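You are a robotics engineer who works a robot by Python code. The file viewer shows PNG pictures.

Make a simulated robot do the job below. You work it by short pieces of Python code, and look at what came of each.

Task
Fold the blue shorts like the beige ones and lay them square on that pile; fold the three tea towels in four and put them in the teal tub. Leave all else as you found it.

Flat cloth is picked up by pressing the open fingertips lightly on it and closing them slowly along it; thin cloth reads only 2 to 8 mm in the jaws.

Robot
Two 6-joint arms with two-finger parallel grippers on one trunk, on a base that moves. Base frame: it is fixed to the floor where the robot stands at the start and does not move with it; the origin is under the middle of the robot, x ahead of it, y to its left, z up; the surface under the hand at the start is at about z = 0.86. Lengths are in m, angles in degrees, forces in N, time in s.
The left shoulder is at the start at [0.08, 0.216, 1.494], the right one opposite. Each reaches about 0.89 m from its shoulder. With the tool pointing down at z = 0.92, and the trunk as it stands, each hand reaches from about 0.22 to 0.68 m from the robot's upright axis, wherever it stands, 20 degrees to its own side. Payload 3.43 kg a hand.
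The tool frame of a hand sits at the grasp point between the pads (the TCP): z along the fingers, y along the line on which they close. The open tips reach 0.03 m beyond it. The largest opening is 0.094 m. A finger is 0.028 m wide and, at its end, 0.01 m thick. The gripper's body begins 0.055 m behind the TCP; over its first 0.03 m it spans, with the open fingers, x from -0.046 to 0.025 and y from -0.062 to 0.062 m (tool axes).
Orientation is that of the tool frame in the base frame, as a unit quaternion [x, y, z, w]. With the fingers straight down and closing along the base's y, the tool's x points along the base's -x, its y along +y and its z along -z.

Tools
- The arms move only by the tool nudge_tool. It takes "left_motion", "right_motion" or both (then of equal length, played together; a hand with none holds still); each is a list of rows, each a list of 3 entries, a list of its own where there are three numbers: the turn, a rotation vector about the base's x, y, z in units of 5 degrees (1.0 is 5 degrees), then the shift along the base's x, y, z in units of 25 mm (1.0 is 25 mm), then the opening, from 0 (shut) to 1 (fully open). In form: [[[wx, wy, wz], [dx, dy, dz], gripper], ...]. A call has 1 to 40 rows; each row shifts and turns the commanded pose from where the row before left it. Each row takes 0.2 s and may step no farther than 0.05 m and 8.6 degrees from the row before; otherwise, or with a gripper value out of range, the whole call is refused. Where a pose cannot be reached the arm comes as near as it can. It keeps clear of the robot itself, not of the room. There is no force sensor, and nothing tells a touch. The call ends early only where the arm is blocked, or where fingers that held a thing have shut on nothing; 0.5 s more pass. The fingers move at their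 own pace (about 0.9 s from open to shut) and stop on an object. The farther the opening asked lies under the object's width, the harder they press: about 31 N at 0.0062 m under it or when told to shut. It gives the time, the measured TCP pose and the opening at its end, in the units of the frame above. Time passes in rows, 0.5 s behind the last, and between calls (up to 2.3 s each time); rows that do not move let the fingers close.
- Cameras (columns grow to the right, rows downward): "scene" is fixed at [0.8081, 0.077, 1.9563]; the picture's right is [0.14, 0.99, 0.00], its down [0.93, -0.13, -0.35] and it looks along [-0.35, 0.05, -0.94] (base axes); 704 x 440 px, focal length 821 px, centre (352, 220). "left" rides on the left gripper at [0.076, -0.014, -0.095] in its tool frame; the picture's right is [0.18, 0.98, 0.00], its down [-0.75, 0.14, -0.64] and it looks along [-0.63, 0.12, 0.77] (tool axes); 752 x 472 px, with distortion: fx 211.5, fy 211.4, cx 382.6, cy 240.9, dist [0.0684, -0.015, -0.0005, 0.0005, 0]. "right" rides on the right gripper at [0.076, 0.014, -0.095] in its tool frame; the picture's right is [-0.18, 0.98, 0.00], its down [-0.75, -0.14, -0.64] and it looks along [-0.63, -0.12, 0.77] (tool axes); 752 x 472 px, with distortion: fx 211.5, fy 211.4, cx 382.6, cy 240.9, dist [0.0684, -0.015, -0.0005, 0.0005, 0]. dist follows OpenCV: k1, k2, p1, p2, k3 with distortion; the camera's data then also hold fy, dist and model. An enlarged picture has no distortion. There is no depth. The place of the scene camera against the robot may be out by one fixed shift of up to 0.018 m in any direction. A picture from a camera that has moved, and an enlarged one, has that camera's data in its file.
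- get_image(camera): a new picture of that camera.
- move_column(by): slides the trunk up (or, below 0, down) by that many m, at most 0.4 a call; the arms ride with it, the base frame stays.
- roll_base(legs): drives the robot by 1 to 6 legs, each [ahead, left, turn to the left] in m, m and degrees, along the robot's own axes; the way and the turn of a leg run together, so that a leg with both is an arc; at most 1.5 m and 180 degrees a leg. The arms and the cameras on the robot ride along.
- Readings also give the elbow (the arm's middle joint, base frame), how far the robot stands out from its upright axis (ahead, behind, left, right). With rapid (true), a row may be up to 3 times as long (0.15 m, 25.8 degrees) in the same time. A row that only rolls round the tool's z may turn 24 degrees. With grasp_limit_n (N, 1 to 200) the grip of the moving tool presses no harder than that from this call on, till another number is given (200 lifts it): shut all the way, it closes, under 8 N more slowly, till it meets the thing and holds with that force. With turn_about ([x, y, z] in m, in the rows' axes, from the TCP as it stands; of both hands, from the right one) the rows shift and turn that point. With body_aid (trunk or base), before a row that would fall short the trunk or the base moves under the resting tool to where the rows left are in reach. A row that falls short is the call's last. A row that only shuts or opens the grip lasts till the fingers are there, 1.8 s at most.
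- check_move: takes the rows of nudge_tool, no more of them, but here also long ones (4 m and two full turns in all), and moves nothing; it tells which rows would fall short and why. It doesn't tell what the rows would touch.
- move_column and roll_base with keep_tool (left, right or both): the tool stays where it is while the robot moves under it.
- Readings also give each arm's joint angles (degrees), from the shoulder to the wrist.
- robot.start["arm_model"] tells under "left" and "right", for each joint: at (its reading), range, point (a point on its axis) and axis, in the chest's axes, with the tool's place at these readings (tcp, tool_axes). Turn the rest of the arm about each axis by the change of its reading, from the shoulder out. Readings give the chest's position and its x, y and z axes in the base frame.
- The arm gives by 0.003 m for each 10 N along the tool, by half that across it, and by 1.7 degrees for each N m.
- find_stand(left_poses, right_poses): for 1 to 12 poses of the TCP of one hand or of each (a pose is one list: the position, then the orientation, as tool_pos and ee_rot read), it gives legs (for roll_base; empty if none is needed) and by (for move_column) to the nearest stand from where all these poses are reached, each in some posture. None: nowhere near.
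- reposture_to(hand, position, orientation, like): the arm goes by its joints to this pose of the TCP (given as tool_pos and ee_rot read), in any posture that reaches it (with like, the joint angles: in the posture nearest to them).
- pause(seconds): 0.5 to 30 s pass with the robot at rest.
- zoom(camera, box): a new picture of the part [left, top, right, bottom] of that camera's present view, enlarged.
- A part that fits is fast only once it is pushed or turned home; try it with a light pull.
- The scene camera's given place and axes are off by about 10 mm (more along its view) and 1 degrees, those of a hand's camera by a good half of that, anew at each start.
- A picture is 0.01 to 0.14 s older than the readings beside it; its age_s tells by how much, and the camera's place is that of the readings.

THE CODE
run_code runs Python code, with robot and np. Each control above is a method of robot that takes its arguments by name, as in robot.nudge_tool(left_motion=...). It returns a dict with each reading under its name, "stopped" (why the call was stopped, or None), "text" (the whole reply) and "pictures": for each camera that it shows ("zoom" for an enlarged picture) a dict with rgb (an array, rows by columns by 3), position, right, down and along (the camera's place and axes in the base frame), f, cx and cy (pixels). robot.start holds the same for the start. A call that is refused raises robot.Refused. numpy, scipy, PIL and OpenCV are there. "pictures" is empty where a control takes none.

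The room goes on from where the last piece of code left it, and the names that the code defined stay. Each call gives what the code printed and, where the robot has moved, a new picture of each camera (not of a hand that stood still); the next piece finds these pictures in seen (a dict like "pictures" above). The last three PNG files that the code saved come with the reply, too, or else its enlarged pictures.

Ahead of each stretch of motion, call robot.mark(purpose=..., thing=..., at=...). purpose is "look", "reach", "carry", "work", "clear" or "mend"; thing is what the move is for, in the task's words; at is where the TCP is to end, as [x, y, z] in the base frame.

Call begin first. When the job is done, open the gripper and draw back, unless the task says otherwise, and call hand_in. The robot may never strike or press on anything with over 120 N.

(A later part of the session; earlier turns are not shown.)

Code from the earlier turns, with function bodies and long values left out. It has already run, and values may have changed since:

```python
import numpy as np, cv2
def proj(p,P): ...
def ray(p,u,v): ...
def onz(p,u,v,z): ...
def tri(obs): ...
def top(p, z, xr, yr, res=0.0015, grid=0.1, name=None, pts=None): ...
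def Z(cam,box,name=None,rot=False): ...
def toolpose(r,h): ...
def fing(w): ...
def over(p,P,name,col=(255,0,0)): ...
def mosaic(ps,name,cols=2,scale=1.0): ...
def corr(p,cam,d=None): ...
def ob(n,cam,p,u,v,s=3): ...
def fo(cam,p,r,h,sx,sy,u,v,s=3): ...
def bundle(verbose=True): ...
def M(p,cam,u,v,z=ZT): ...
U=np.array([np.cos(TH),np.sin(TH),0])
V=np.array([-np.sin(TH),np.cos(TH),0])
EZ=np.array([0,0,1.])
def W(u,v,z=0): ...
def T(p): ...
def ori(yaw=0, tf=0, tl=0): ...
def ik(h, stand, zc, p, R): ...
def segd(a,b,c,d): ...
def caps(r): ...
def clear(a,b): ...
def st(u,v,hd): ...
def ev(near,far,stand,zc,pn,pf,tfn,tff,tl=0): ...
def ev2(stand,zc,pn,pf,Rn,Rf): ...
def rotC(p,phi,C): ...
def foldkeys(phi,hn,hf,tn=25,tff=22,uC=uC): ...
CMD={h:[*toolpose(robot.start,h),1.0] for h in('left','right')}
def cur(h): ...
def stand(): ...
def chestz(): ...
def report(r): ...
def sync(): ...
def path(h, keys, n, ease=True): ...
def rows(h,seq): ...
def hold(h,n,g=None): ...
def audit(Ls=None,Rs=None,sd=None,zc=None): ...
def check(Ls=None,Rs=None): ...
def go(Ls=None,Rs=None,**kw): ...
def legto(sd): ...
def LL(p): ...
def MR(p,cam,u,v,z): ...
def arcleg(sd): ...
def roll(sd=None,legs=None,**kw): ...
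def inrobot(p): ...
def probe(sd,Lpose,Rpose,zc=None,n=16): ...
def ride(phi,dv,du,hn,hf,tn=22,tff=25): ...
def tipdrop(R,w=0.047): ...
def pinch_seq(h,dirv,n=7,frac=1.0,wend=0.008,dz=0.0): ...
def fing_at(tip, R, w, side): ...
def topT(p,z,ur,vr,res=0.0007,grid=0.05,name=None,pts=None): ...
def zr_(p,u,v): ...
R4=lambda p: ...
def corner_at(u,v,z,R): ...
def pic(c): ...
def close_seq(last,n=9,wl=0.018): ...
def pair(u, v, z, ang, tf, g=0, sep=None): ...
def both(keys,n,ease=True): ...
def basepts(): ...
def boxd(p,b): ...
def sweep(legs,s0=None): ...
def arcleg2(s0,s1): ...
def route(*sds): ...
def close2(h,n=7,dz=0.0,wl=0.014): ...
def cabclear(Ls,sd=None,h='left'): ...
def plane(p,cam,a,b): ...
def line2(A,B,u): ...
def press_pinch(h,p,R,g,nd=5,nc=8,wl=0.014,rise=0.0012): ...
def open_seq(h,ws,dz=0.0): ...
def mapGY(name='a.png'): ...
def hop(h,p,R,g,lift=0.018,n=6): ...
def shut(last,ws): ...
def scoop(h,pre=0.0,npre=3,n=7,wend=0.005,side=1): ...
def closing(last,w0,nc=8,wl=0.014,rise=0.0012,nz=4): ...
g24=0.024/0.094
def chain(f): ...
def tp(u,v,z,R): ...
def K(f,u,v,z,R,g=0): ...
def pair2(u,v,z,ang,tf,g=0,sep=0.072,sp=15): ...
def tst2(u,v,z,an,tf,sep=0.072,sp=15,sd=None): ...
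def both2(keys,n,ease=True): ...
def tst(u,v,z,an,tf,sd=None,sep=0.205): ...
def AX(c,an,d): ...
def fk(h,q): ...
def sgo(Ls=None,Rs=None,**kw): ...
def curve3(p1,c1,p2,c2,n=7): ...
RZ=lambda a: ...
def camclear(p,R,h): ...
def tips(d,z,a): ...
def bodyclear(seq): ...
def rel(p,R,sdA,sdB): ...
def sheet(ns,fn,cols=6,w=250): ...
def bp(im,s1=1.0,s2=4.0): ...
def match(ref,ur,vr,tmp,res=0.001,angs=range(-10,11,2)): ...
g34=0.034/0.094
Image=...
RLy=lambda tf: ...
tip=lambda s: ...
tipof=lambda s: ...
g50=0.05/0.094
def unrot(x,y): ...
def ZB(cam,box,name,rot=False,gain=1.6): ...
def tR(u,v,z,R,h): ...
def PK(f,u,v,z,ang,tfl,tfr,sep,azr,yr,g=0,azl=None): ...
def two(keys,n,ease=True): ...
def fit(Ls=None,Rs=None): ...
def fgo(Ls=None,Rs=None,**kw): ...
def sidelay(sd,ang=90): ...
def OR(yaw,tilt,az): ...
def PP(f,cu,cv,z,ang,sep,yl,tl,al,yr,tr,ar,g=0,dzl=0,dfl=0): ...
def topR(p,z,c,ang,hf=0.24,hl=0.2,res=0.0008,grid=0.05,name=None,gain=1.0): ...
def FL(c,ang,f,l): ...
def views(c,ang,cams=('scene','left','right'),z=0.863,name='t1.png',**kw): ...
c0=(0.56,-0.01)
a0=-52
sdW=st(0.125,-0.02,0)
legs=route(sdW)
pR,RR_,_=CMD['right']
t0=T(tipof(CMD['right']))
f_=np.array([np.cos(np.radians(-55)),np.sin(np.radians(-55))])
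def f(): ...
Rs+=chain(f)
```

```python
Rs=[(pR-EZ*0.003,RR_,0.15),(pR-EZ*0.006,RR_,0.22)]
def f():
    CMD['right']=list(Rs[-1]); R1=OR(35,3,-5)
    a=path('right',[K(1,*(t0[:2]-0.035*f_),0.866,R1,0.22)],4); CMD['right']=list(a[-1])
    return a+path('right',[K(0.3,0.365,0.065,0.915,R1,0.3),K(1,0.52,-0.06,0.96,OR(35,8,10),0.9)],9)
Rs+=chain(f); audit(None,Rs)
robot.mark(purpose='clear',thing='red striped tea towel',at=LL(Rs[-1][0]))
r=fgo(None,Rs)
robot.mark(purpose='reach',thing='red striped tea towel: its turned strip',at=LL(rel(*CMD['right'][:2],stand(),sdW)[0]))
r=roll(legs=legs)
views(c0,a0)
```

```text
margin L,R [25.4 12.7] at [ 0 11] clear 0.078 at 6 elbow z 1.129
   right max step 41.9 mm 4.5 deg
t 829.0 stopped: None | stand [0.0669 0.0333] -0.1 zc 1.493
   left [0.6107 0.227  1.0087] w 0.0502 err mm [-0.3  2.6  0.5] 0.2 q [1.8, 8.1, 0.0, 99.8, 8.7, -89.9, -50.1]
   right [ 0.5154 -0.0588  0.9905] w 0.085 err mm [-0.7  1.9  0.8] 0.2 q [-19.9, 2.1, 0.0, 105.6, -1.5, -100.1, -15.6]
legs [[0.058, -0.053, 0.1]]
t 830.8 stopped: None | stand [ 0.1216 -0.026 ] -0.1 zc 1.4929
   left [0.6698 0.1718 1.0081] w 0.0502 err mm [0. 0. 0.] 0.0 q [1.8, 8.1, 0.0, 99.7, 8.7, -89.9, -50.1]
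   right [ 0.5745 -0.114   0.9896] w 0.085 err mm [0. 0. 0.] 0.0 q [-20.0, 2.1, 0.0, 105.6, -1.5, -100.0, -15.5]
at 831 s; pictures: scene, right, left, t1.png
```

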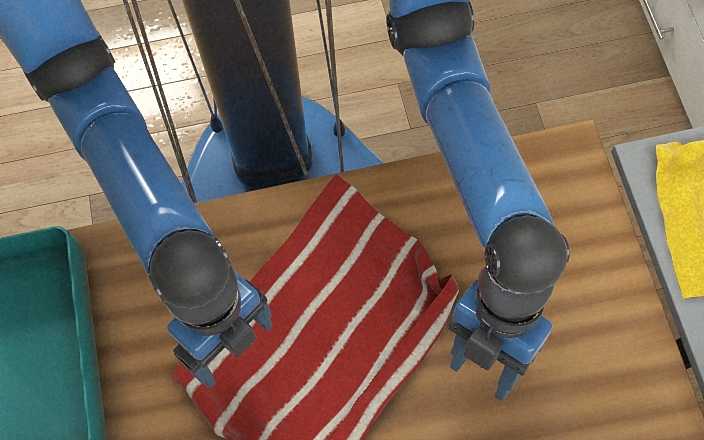

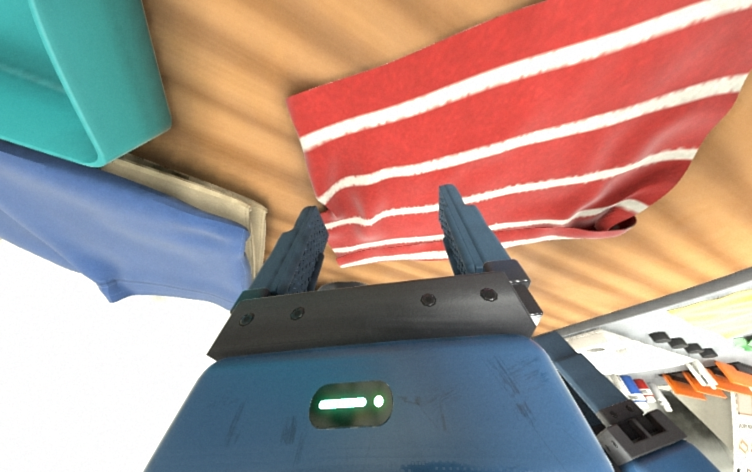

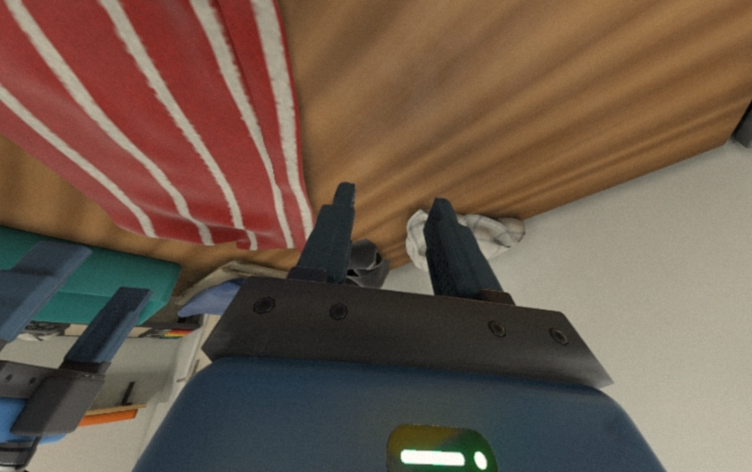

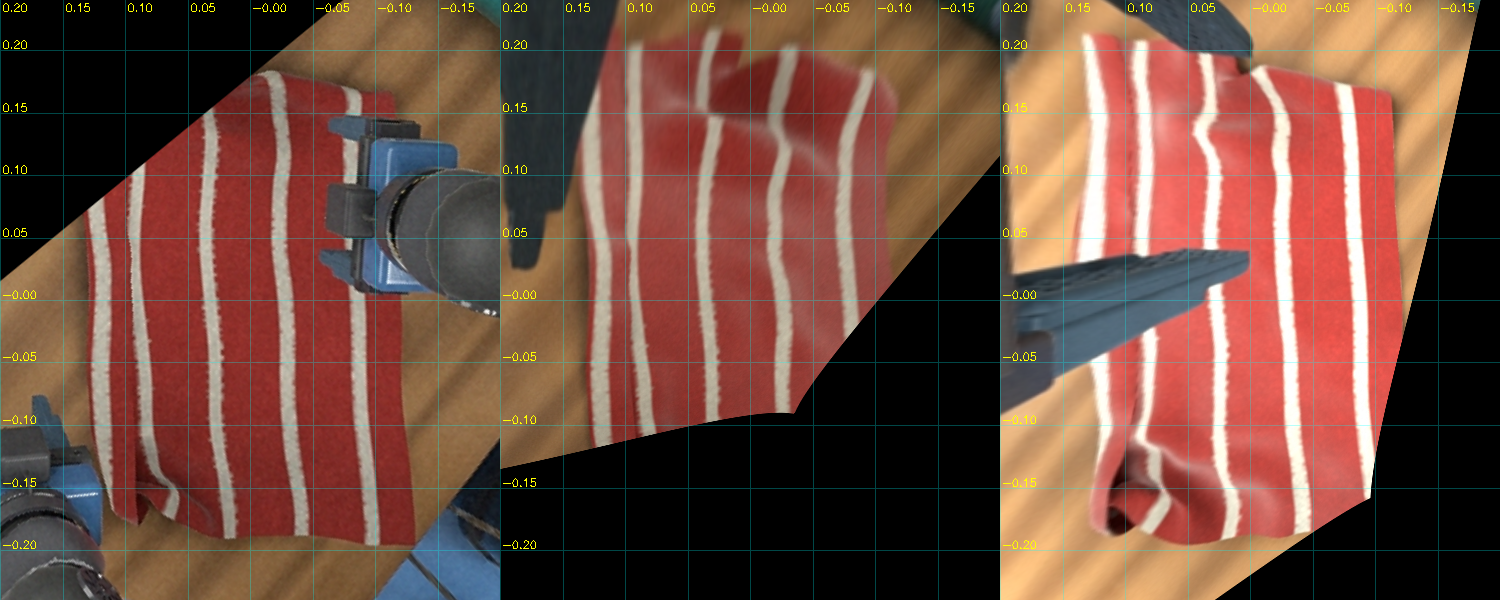

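```python
Rw=ori(38,0); g90=0.09/0.094
Ls=path('left',[K(0.65,*FL(c0,a0,-0.075,0.07),0.92,ori(25,3),g90),K(0.88,*FL(c0,a0,-0.075,0.06),0.878,Rw,g90),K(1,*FL(c0,a0,-0.075,0.06),0.8622,Rw,g90)],14)
Rs=path('right',[K(0.65,*FL(c0,a0,0.11,0.05),0.92,Rw,g90),K(0.88,*FL(c0,a0,0.11,0.062),0.878,Rw,g90),K(1,*FL(c0,a0,0.11,0.062),0.8595,Rw,g90)],14)
audit(Ls,Rs)
robot.mark(purpose='work',thing='red striped tea towel: smooth it',at=LL(Ls[-1][0]))
r=fgo(Ls,Rs)
```

```text
margin L,R [16.9 14.3] at [6 2] clear 0.025 at 11 elbow z 1.132
   left max step 19.9 mm 10.1 deg
   right max step 16.2 mm 1.3 deg
t 835.4 stopped: None | stand [ 0.1213 -0.0257] 0.0 zc 1.493
   left [0.559  0.0879 0.893 ] w 0.0902 err mm [-2.2  1.6  0.8] 0.3 q [-16.0, 2.5, 0.0, 88.0, 0.2, -90.5, 54.0]
   right [ 0.6752 -0.0568  0.8913] w 0.0879 err mm [-1.6  1.6  1.8] 0.2 q [-21.4, 27.7, 0.0, 52.0, -0.1, -79.9, -16.4]
at 835 s; pictures: scene, right, left
```

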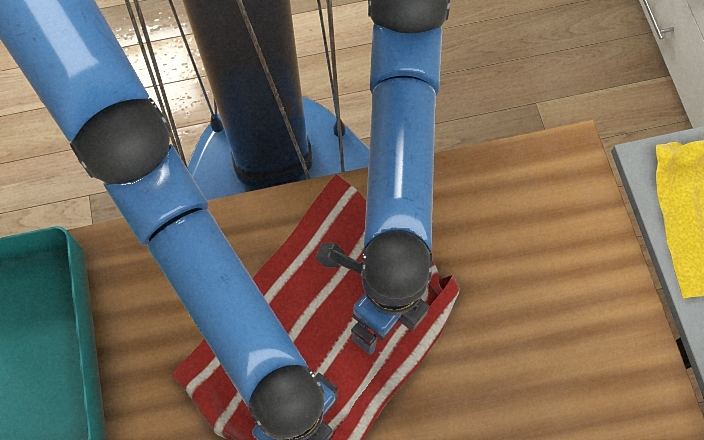

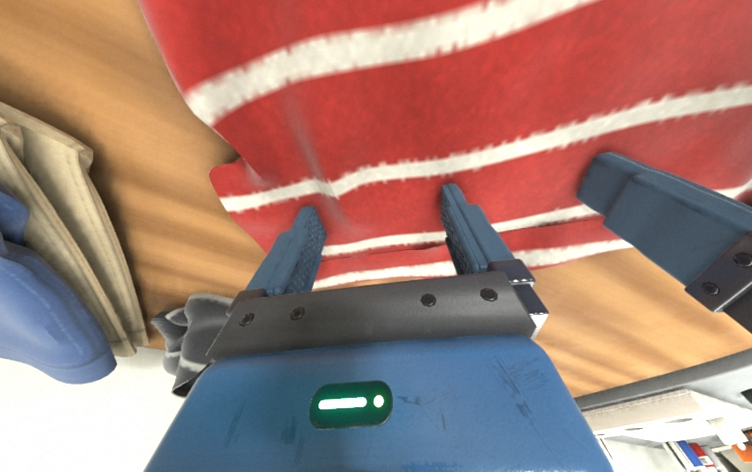

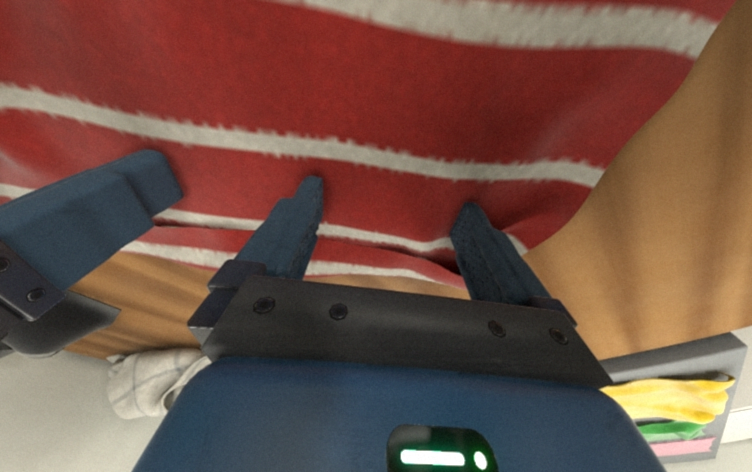

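```python
Ls=path('left',[K(0.1,*FL(c0,a0,-0.075,0.066),0.8612,Rw,g90),K(1,*FL(c0,a0,-0.09,0.158),0.8612,Rw,g90)],9,ease=False)
Rs=[K(0,*FL(c0,a0,0.11,0.062),0.8588,Rw,g90)[1:]]*9
audit(Ls,Rs)
robot.mark(purpose='work',thing='red striped tea towel: stroke the strip flat',at=LL(Ls[-1][0]))
r=fgo(Ls,Rs)
```

```text
margin L,R [25.2 25.2] at [0 0] clear 0.025 at 0 elbow z 1.134
   left max step 15.3 mm 0.0 deg
   right max step 0.7 mm 0.0 deg
t 837.5 stopped: None | stand [ 0.1213 -0.0257] 0.0 zc 1.493
   left [0.6271 0.16   0.8917] w 0.0902 err mm [-2.2  1.6  0.5] 0.3 q [-4.0, 11.7, 0.0, 76.2, 0.3, -88.1, 41.9]
   right [ 0.6753 -0.0567  0.8913] w 0.0897 err mm [-1.5  1.7  2.5] 0.2 q [-21.3, 27.5, 0.0, 52.3, 0.1, -79.8, -16.5]
at 838 s; pictures: scene, left
```

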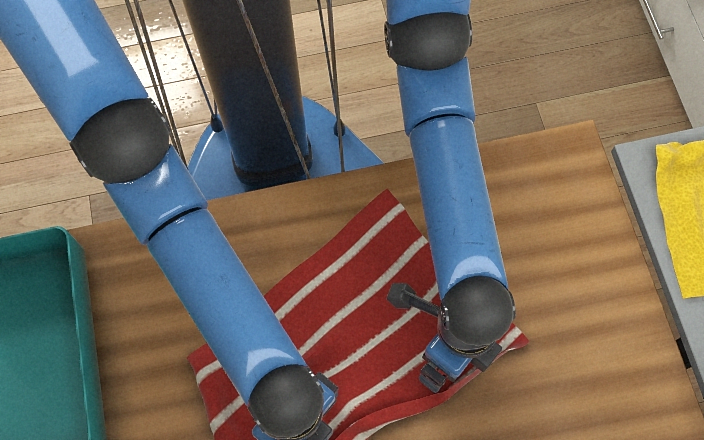

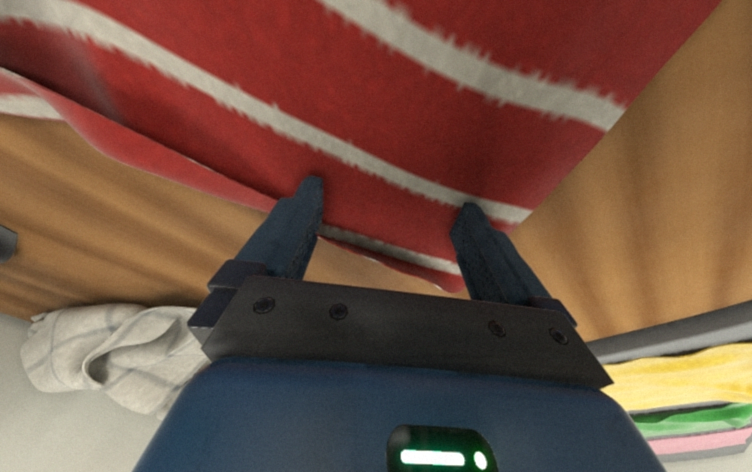

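```python
c0=(0.585,0.02); a0=-40
views(c0,a0)
```

```text
at 838 s; pictures: t1.png
```

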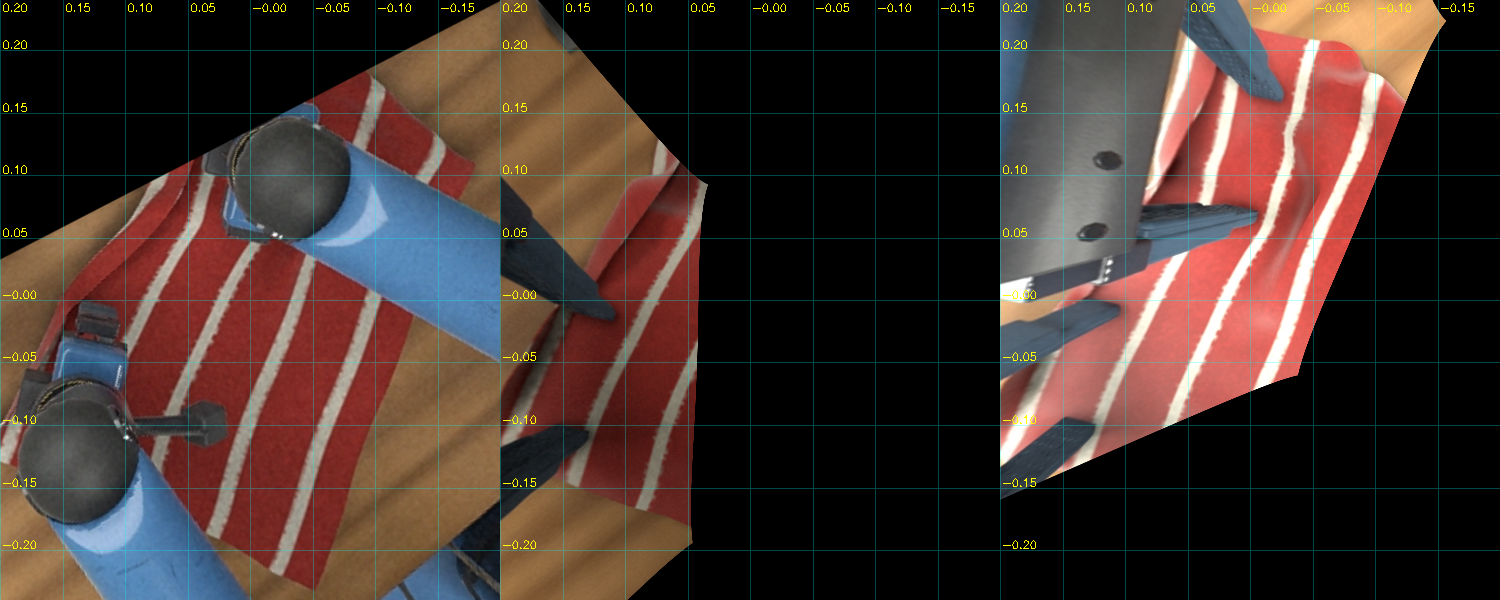

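```python
c0=(0.575,0.025); a0=-64
views(c0,a0)
for h in('left','right'):
    t=T(tipof(CMD[h])); a=np.radians(a0); d=t[:2]-np.array(c0); print(h,round(d@[np.cos(a),np.sin(a)],3),round(d@[-np.sin(a),np.cos(a)],3))
```

```text
left -0.096 0.107
right 0.12 0.055
at 838 s; pictures: t1.png
```

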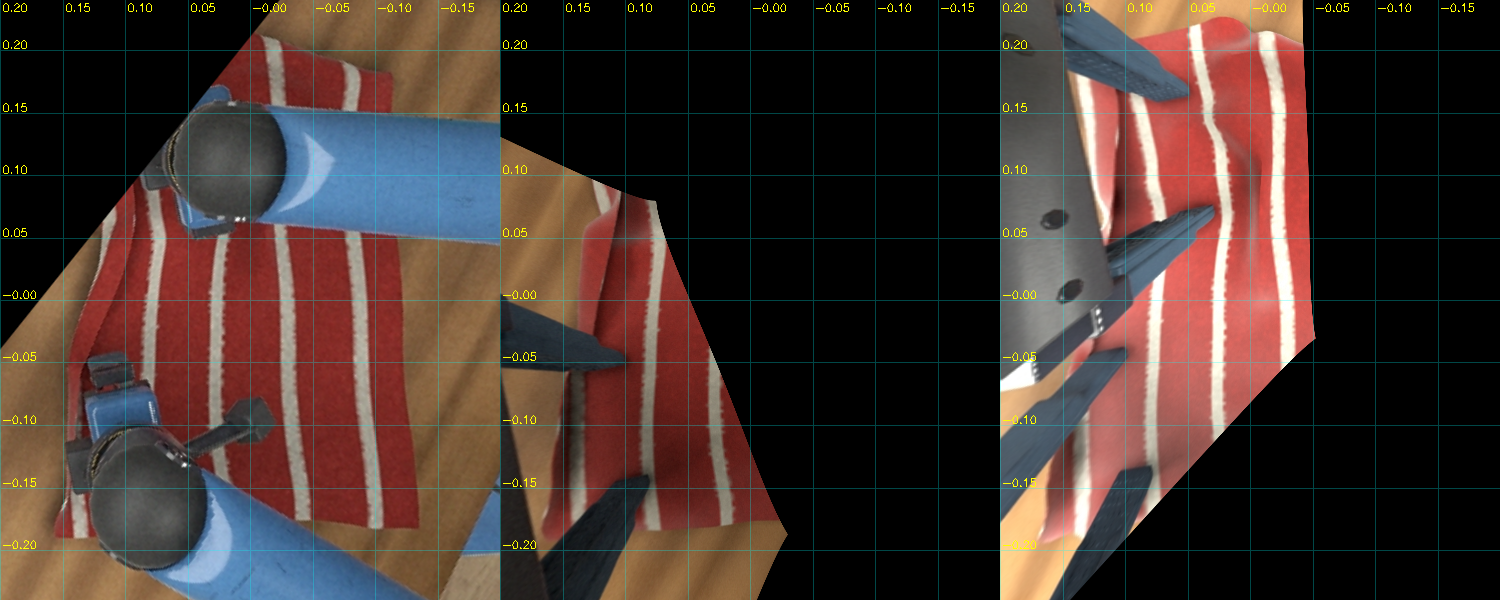

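```python
Rw=ori(26,0); P_=lambda f,l:FL(c0,a0,f,l)
pL,RL_,_=CMD['left']; tl_=T(tipof(CMD['left']))
Rs=path('right',[K(0.1,*P_(0.118,0.057),0.8615,ori(35,0),g90),K(0.4,*P_(0.108,0.088),0.8615,OR(28,3,26),g90),K(0.55,*P_(0.105,0.108),0.8635,OR(26,8,26),g90),K(0.8,*P_(0.105,0.142),0.876,OR(26,19,26),g90),K(1,*P_(0.105,0.163),0.8655,OR(26,26,26),g90)],15,ease=False)
Ls=[K(0,tl_[0],tl_[1],0.8588,RL_,g90)[1:]]*len(Rs)
def f():
    CMD['left']=list(Ls[-1])
    return path('left',[K(0.15,*P_(-0.095,0.109),0.866,ori(35,0),g90),K(0.6,*P_(-0.09,0.138),0.874,Rw,g90),K(1,*P_(-0.09,0.152),0.8608,Rw,g90)],7,ease=False)
a=chain(f); Ls+=a; Rs+=[Rs[-1]]*len(a)
audit(Ls,Rs)
robot.mark(purpose='work',thing='red striped tea towel: stroke the strip flat',at=LL(Rs[-1][0]))
r=fgo(Ls,Rs)
views(c0,a0)
```

```text
margin L,R [26.5 16.2] at [16  6] clear 0.039 at 17 elbow z 1.147
   left max step 11.6 mm 3.6 deg
   right max step 8.8 mm 3.1 deg
t 842.6 stopped: None | stand [ 0.1213 -0.0257] 0.0 zc 1.493
   left [0.6702 0.1742 0.892 ] w 0.0902 err mm [-2.1  1.5  1.2] 0.1 q [-1.9, 19.2, 0.0, 65.5, 0.1, -84.8, 28.0]
   right [ 0.754  -0.0027  0.8945] w 0.0897 err mm [-1.8  0.8  2. ] 0.2 q [-23.0, 30.1, 0.0, 44.6, 1.6, -48.8, -3.7]
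at 843 s; pictures: scene, right, left, t1.png
```

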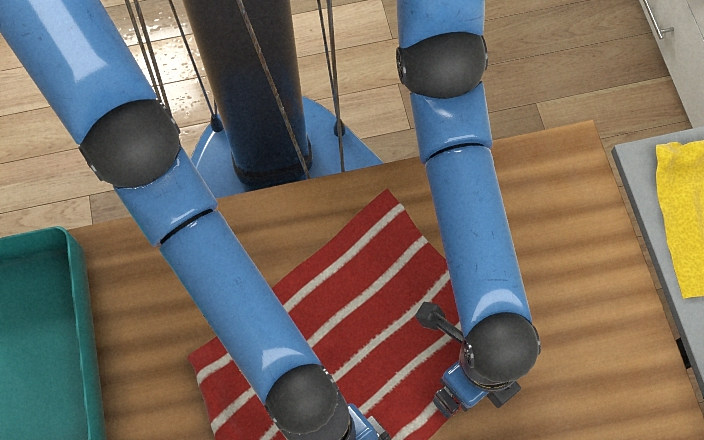

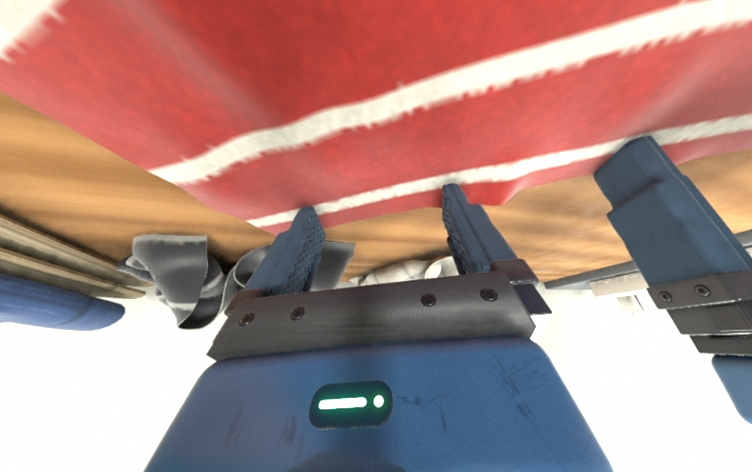

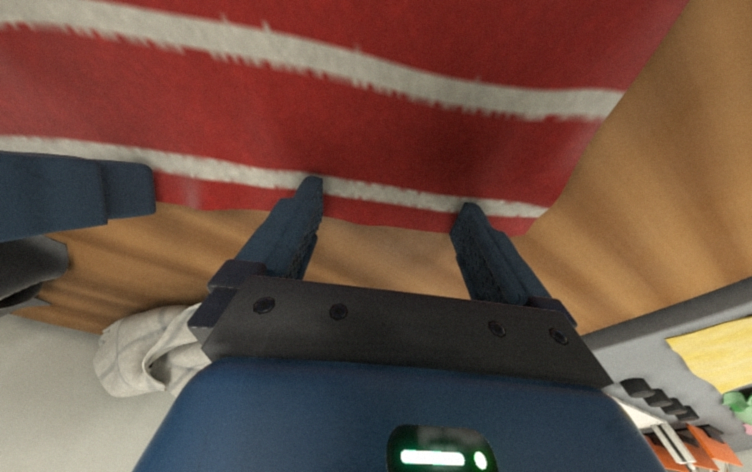

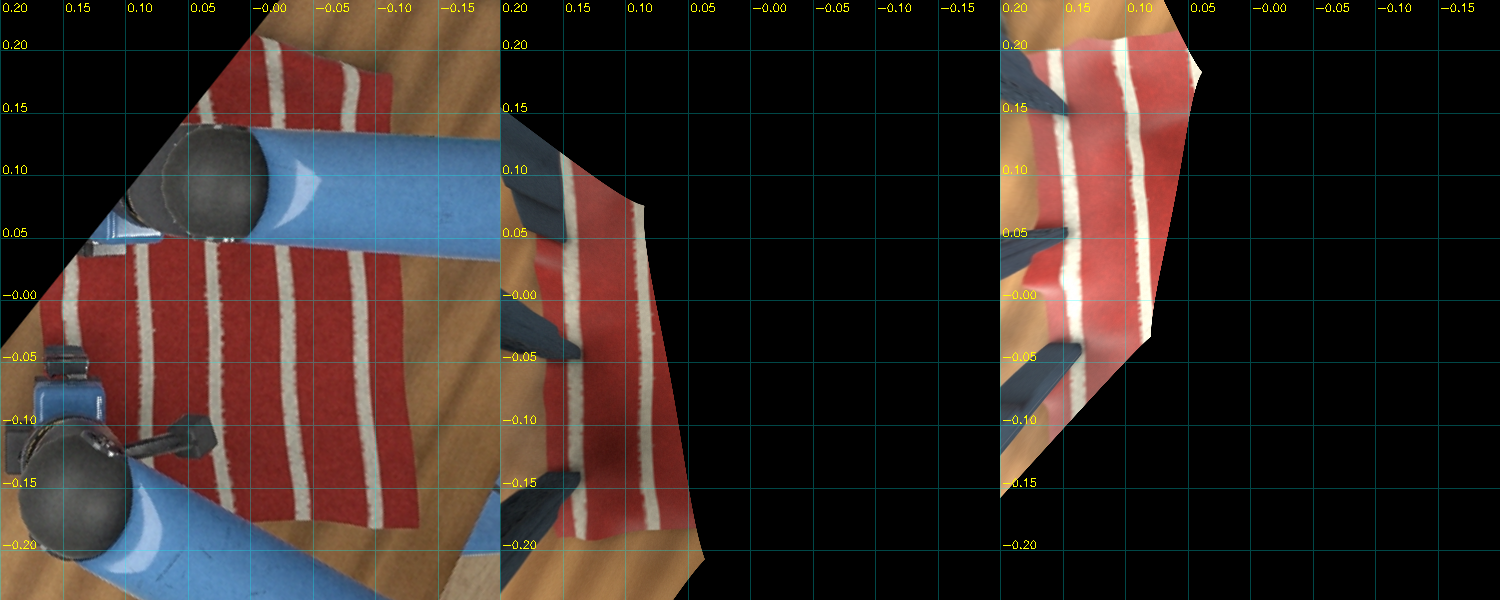

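```python
cm=P_(0.008,0.0225); an=29.5; SEP=0.31
def bk(f,u,v,z,ang,tf,g=0,sep=None):
    a,b=pair(u,v,z,ang,tf,g,sep); return (f,*a),(f,*b)
k0=(K(0.2,*T(tipof(CMD['left']))[:2],0.90,ori(15,0),0.8),K(0.2,*(T(tipof(CMD['right']))[:2]-[0.015,0.01]),0.905,OR(40,18,26),0.8))
Ls,Rs=two([k0,bk(1,*cm,0.90,an,0,g50)],14,ease=False)
audit(Ls,Rs)
for a2 in(-60,-50,-45):
    print(a2,[tst2(0.59,0.06,z,a2,tf,0.09,12) for z,tf in((0.862,0),(1.07,28))],[tst(*AX((0.59,0.06),a2+90,d),z,a2+90,tf,None,0.31) for d,z,tf in((0.09,1.0,20),(-0.06,0.875,38))])
robot.mark(purpose='reach',thing='red striped tea towel: its middle line',at=LL(Ls[-1][0]))
r=fgo(Ls,Rs)
views(cm,an-90)
```

```text
margin L,R [17.3 23. ] at [13  0] clear 0.042 at 0 elbow z 1.129
   left max step 23.4 mm 8.8 deg
   right max step 19.8 mm 8.8 deg
-60 [(23.2, 38.6, 0.027), (2.0, 1.0, 0.005)] [(19.5, 30.9, 0.206), (37.8, 54.5, 0.197)]
-50 [(23.3, 38.7, 0.038), (5.3, 5.1, 0.027)] [(17.3, 33.0, 0.193), (33.9, 41.6, 0.167)]
-45 [(23.4, 38.6, 0.038), (7.0, 7.3, 0.037)] [(15.8, 34.0, 0.184), (27.9, 34.5, 0.15)]
t 846.2 stopped: None | stand [ 0.1213 -0.0257] 0.0 zc 1.493
   left [0.5203 0.1646 0.9307] w 0.0494 err mm [-2.2  1.8  0.7] 0.4 q [-4.5, -6.2, 0.0, 104.1, 0.2, -97.9, -56.2]
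   right [ 0.673  -0.1057  0.9307] w 0.0489 err mm [-2.2  1.3  0.7] 0.4 q [-16.2, 22.0, 0.0, 68.4, -0.2, -90.1, -103.4]
at 846 s; pictures: scene, right, left, t1.png
```

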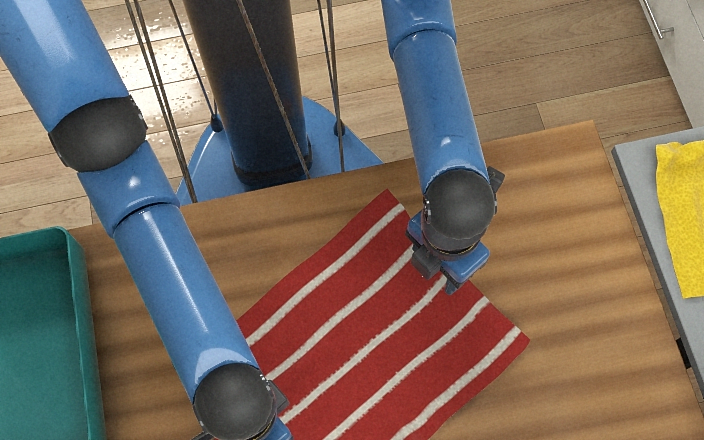

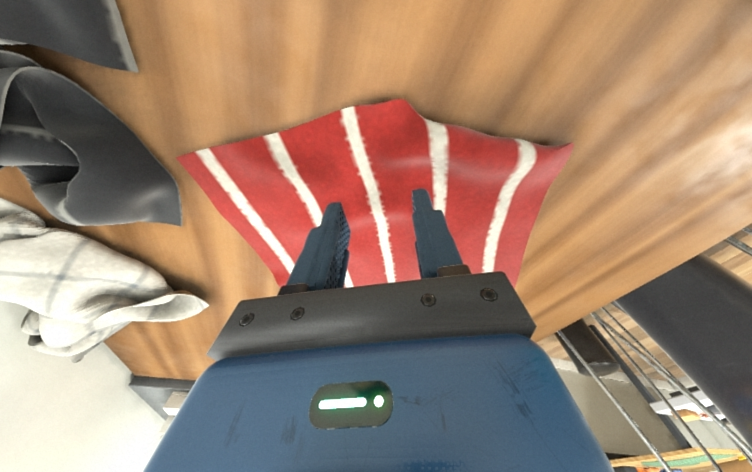

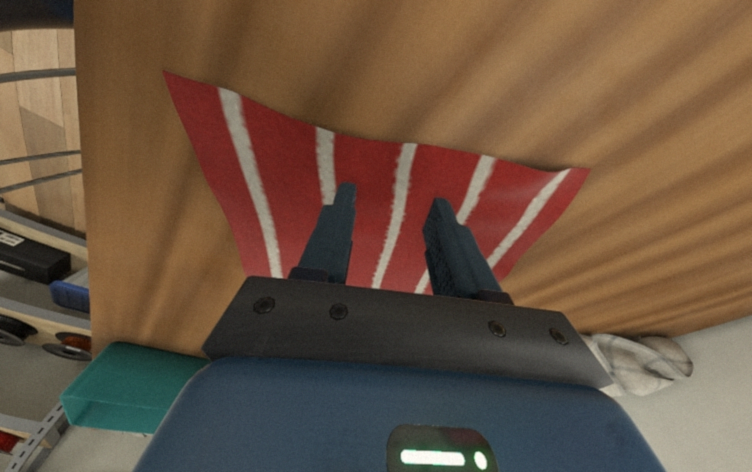

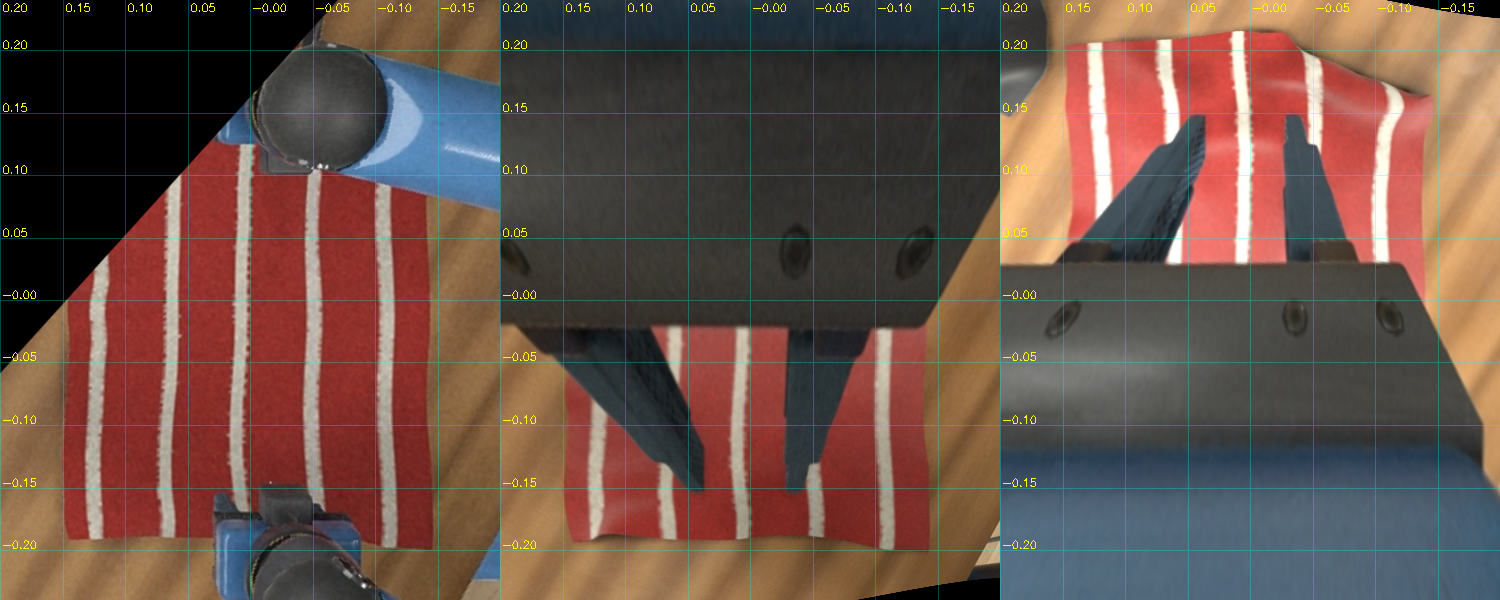

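```python
pr=ZB('right',[380,85,600,215],'z3.png',False,0.9)
```

```text
at 846 s; pictures: z3.png
```

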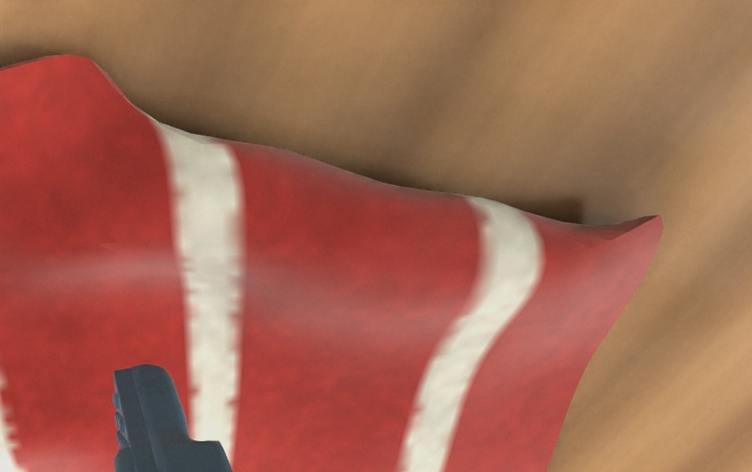

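```python
cp=FL(cm,an-90,0.008,0.003); SEP=0.315
(pl_,Rl_,_),(pr_,Rr_,_)=pair(*cp,0.8585,an,0,g50)
Ls=press_pinch('left',pl_,Rl_,g50,nd=5,nc=8,rise=0.0008); Rs=press_pinch('right',pr_,Rr_,g50,nd=5,nc=8,rise=0.0008)
robot.mark(purpose='reach',thing='red striped tea towel: pinch its middle line',at=LL(pl_))
r=fgo(Ls,Rs)
```

```text
t 851.8 stopped: None | stand [ 0.1213 -0.0257] 0.0 zc 1.493
   left [0.5264 0.161  0.8916] w 0.0023 err mm [-1.5  1.6  2.3] 0.2 q [-5.2, -4.9, 0.0, 95.7, 0.0, -90.8, -55.3]
   right [ 0.6805 -0.1136  0.8914] w 0.0021 err mm [-2.5  1.   2.1] 0.3 q [-15.0, 24.6, 0.0, 57.1, -0.1, -81.4, -104.5]
at 852 s; pictures: scene, right, left
```

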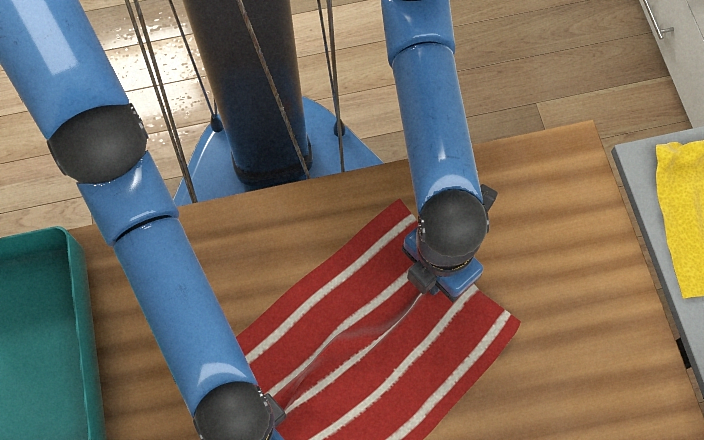

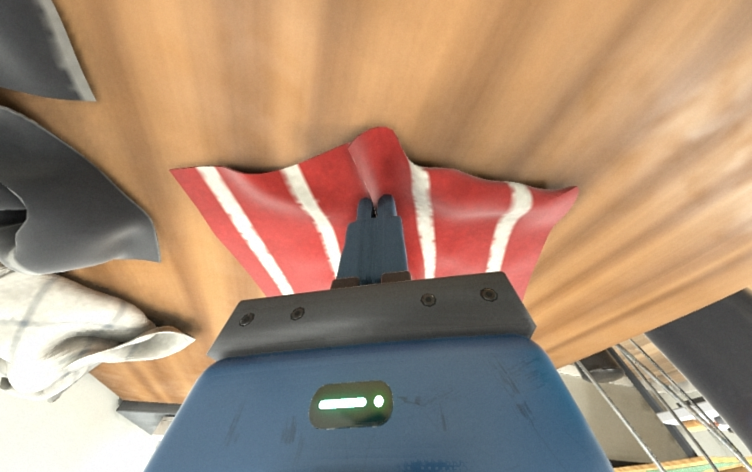

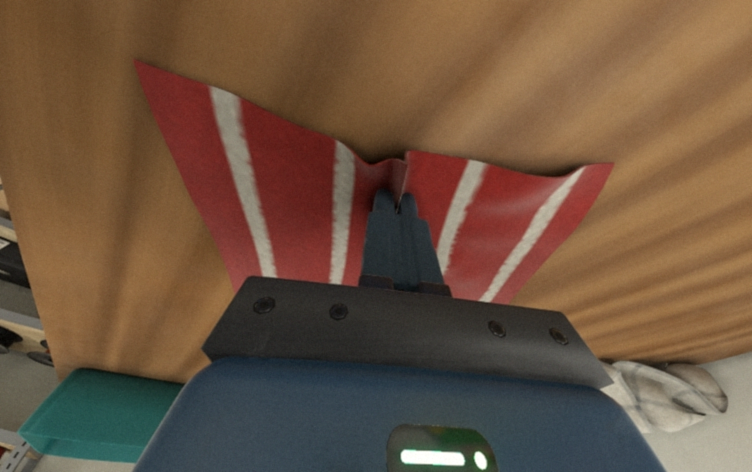

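```python
cs=(0.572,0.07); an2=42; SEP=0.319
Ls,Rs=two([bk(0.45,0.61,0.045,0.95,33,6,0,0.317),bk(1,*AX(cs,an2,0.085),1.025,an2,22)],13)
audit(Ls,Rs)
robot.mark(purpose='work',thing='red striped tea towel: first fold',at=LL(Ls[-1][0]))
r=fgo(Ls,Rs)
```

```text
margin L,R [11.6 21.7] at [8 6] clear 0.2 at 12 elbow z 1.129
   left max step 17.7 mm 3.0 deg
   right max step 20.3 mm 3.0 deg
t 854.9 stopped: None | stand [ 0.1213 -0.0257] 0.0 zc 1.493
   left [0.5184 0.2405 1.0537] w 0.0023 err mm [-1.9  2.4  0.9] 0.2 q [-0.3, -12.5, 0.0, 129.8, -14.8, -100.1, -52.7]
   right [0.7312 0.0026 1.0545] w 0.0021 err mm [-2.5  1.5  1.7] 0.3 q [-22.2, 26.3, 0.0, 81.2, 7.2, -86.6, -108.7]
at 855 s; pictures: scene, right, left
```

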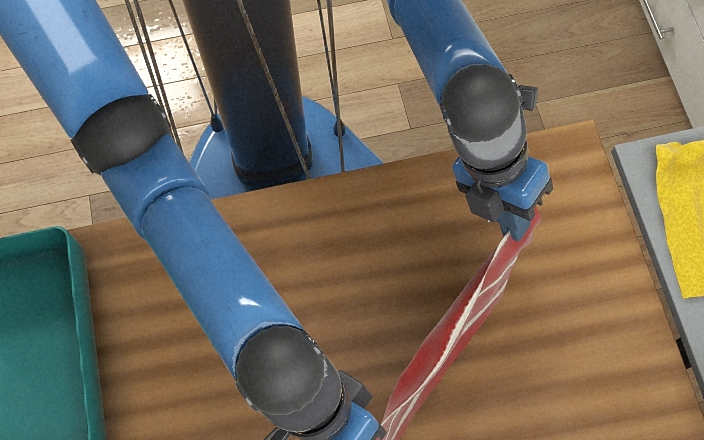

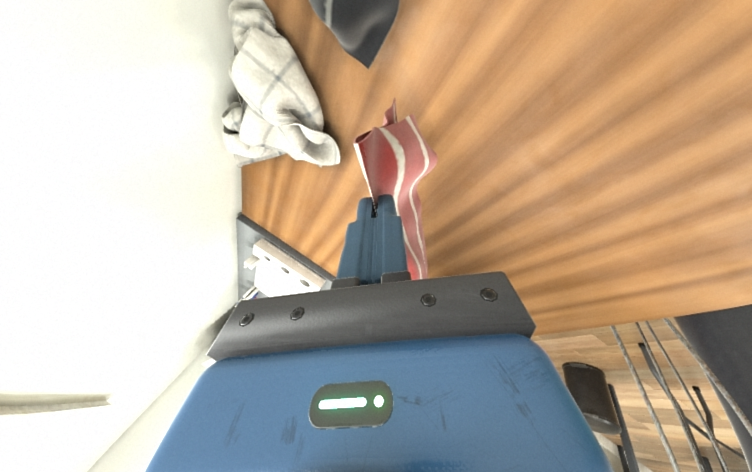

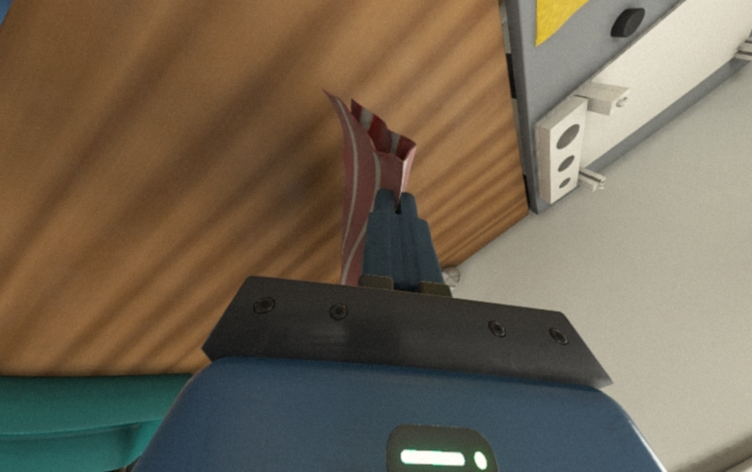

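```python
def layA(cs,an2,d0,zt,leaf,n=15):
    keys=[bk(0.15,*AX(cs,an2,d0-0.006),zt,an2,24),bk(0.45,*AX(cs,an2,d0-0.055),zt-0.028,an2,30),bk(0.78,*AX(cs,an2,d0-0.12),0.905,an2,36),bk(1,*AX(cs,an2,d0-leaf-0.012),0.876,an2,38)]
    return two(keys,n)
Ls,Rs=layA(cs,an2,0.085,0.99,0.15)
def f():
    CMD['left']=list(Ls[-1]); CMD['right']=list(Rs[-1])
    a=[(Ls[-1][0],Ls[-1][1],x) for x in(0.15,g24,g24)]; b=[(Rs[-1][0],Rs[-1][1],x) for x in(0.15,g24,g24)]
    CMD['left']=list(a[-1]); CMD['right']=list(b[-1])
    c,d=two([bk(0.5,*AX(cs,an2,-0.098),0.897,an2,32,g24),bk(1,*AX(cs,an2,-0.085),0.95,an2,15,g34)],7)
    return a+c,b+d
a,b=chain(f); Ls+=a; Rs+=b
audit(Ls,Rs); print(min(ik('left',stand(),chestz(),p,R)['q'][0] for p,R,g in Ls))
robot.mark(purpose='work',thing='red striped tea towel: first fold',at=LL(Ls[14][0]))
r=fgo(Ls,Rs)
views(cs,an2-90)
```

```text
margin L,R [17.3 24.1] at [ 0 24] clear 0.165 at 19 elbow z 1.129
   left max step 23.3 mm 5.6 deg
   right max step 23.3 mm 5.6 deg
-59.01619974960838
t 862.5 stopped: None | stand [ 0.1213 -0.0257] 0.0 zc 1.493
   left [0.3948 0.1282 0.9807] w 0.0343 err mm [-1.7  1.6  1.7] 0.3 q [-32.9, -28.3, 0.0, 128.9, -14.7, -96.3, -17.5]
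   right [ 0.6079 -0.1092  0.9809] w 0.0351 err mm [-2.   1.2  1.9] 0.4 q [-14.9, 3.7, 0.0, 101.1, 6.5, -91.3, -116.0]
at 863 s; pictures: scene, right, left, t1.png
```

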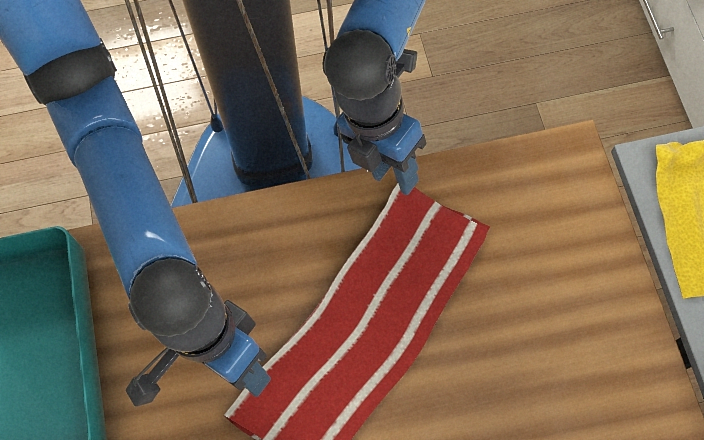

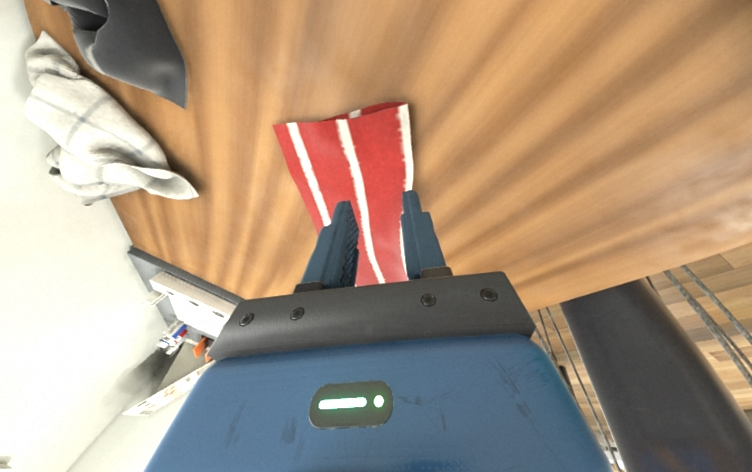

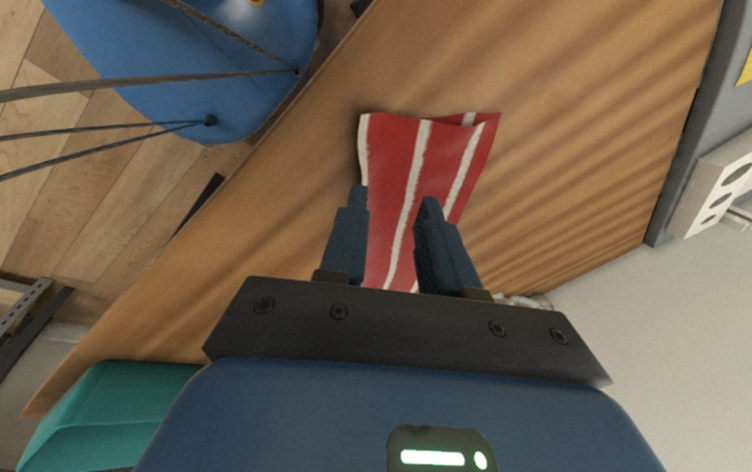

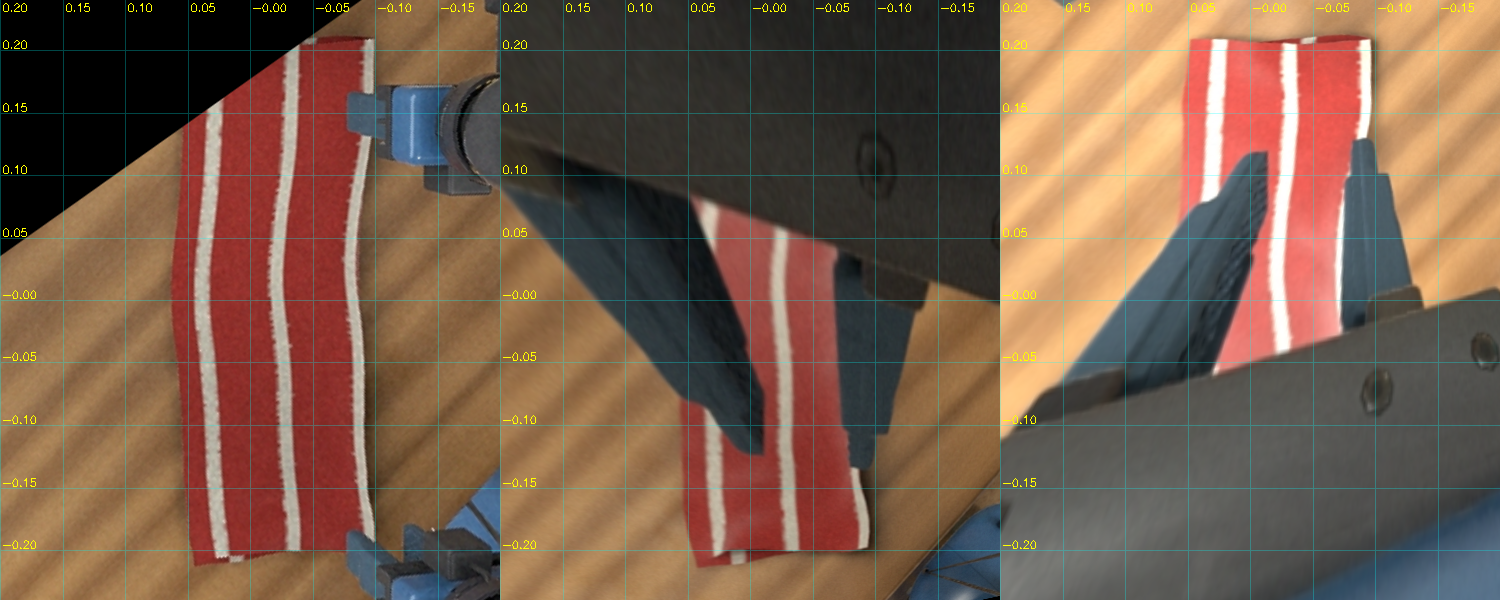

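```python
def bk2(f,u,v,z,ang,tf,g=0,sep=0.085,sp=12):
    a,b=pair2(u,v,z,ang,tf,g,sep,sp); return (f,*a),(f,*b)
g66=0.066/0.094
a3=an2-90; c2=FL(cs,a3,0.003,-0.009)
kl=K(0.5,0.53,0.175,0.955,OR(-95,8,-20),0.6); kr=K(0.5,0.555,-0.045,0.955,OR(88,8,40),0.6)
Ls,Rs=two([(kl,kr),bk2(1,*c2,0.895,a3,0,g66)],16,ease=False)
audit(Ls,Rs)
robot.mark(purpose='reach',thing='red striped tea towel: middle of the strip',at=LL(Ls[-1][0]))
r=fgo(Ls,Rs)
views(c2,a3)
```

```text
margin L,R [12.5 16.3] at [11  8] clear 0.033 at 15 elbow z 1.129
   left max step 23.4 mm 6.1 deg
   right max step 15.5 mm 6.0 deg
t 866.6 stopped: None | stand [ 0.1213 -0.0257] 0.0 zc 1.493
   left [0.6013 0.0962 0.9258] w 0.0663 err mm [-2.4  1.6  1.5] 0.1 q [-8.7, 12.7, 0.0, 80.1, 9.3, -100.5, -128.2]
   right [0.529  0.0307 0.9259] w 0.0663 err mm [-2.2  1.4  1.6] 0.2 q [-39.6, 4.0, 0.0, 91.3, 0.4, -83.4, -2.4]
at 867 s; pictures: scene, right, left, t1.png
```

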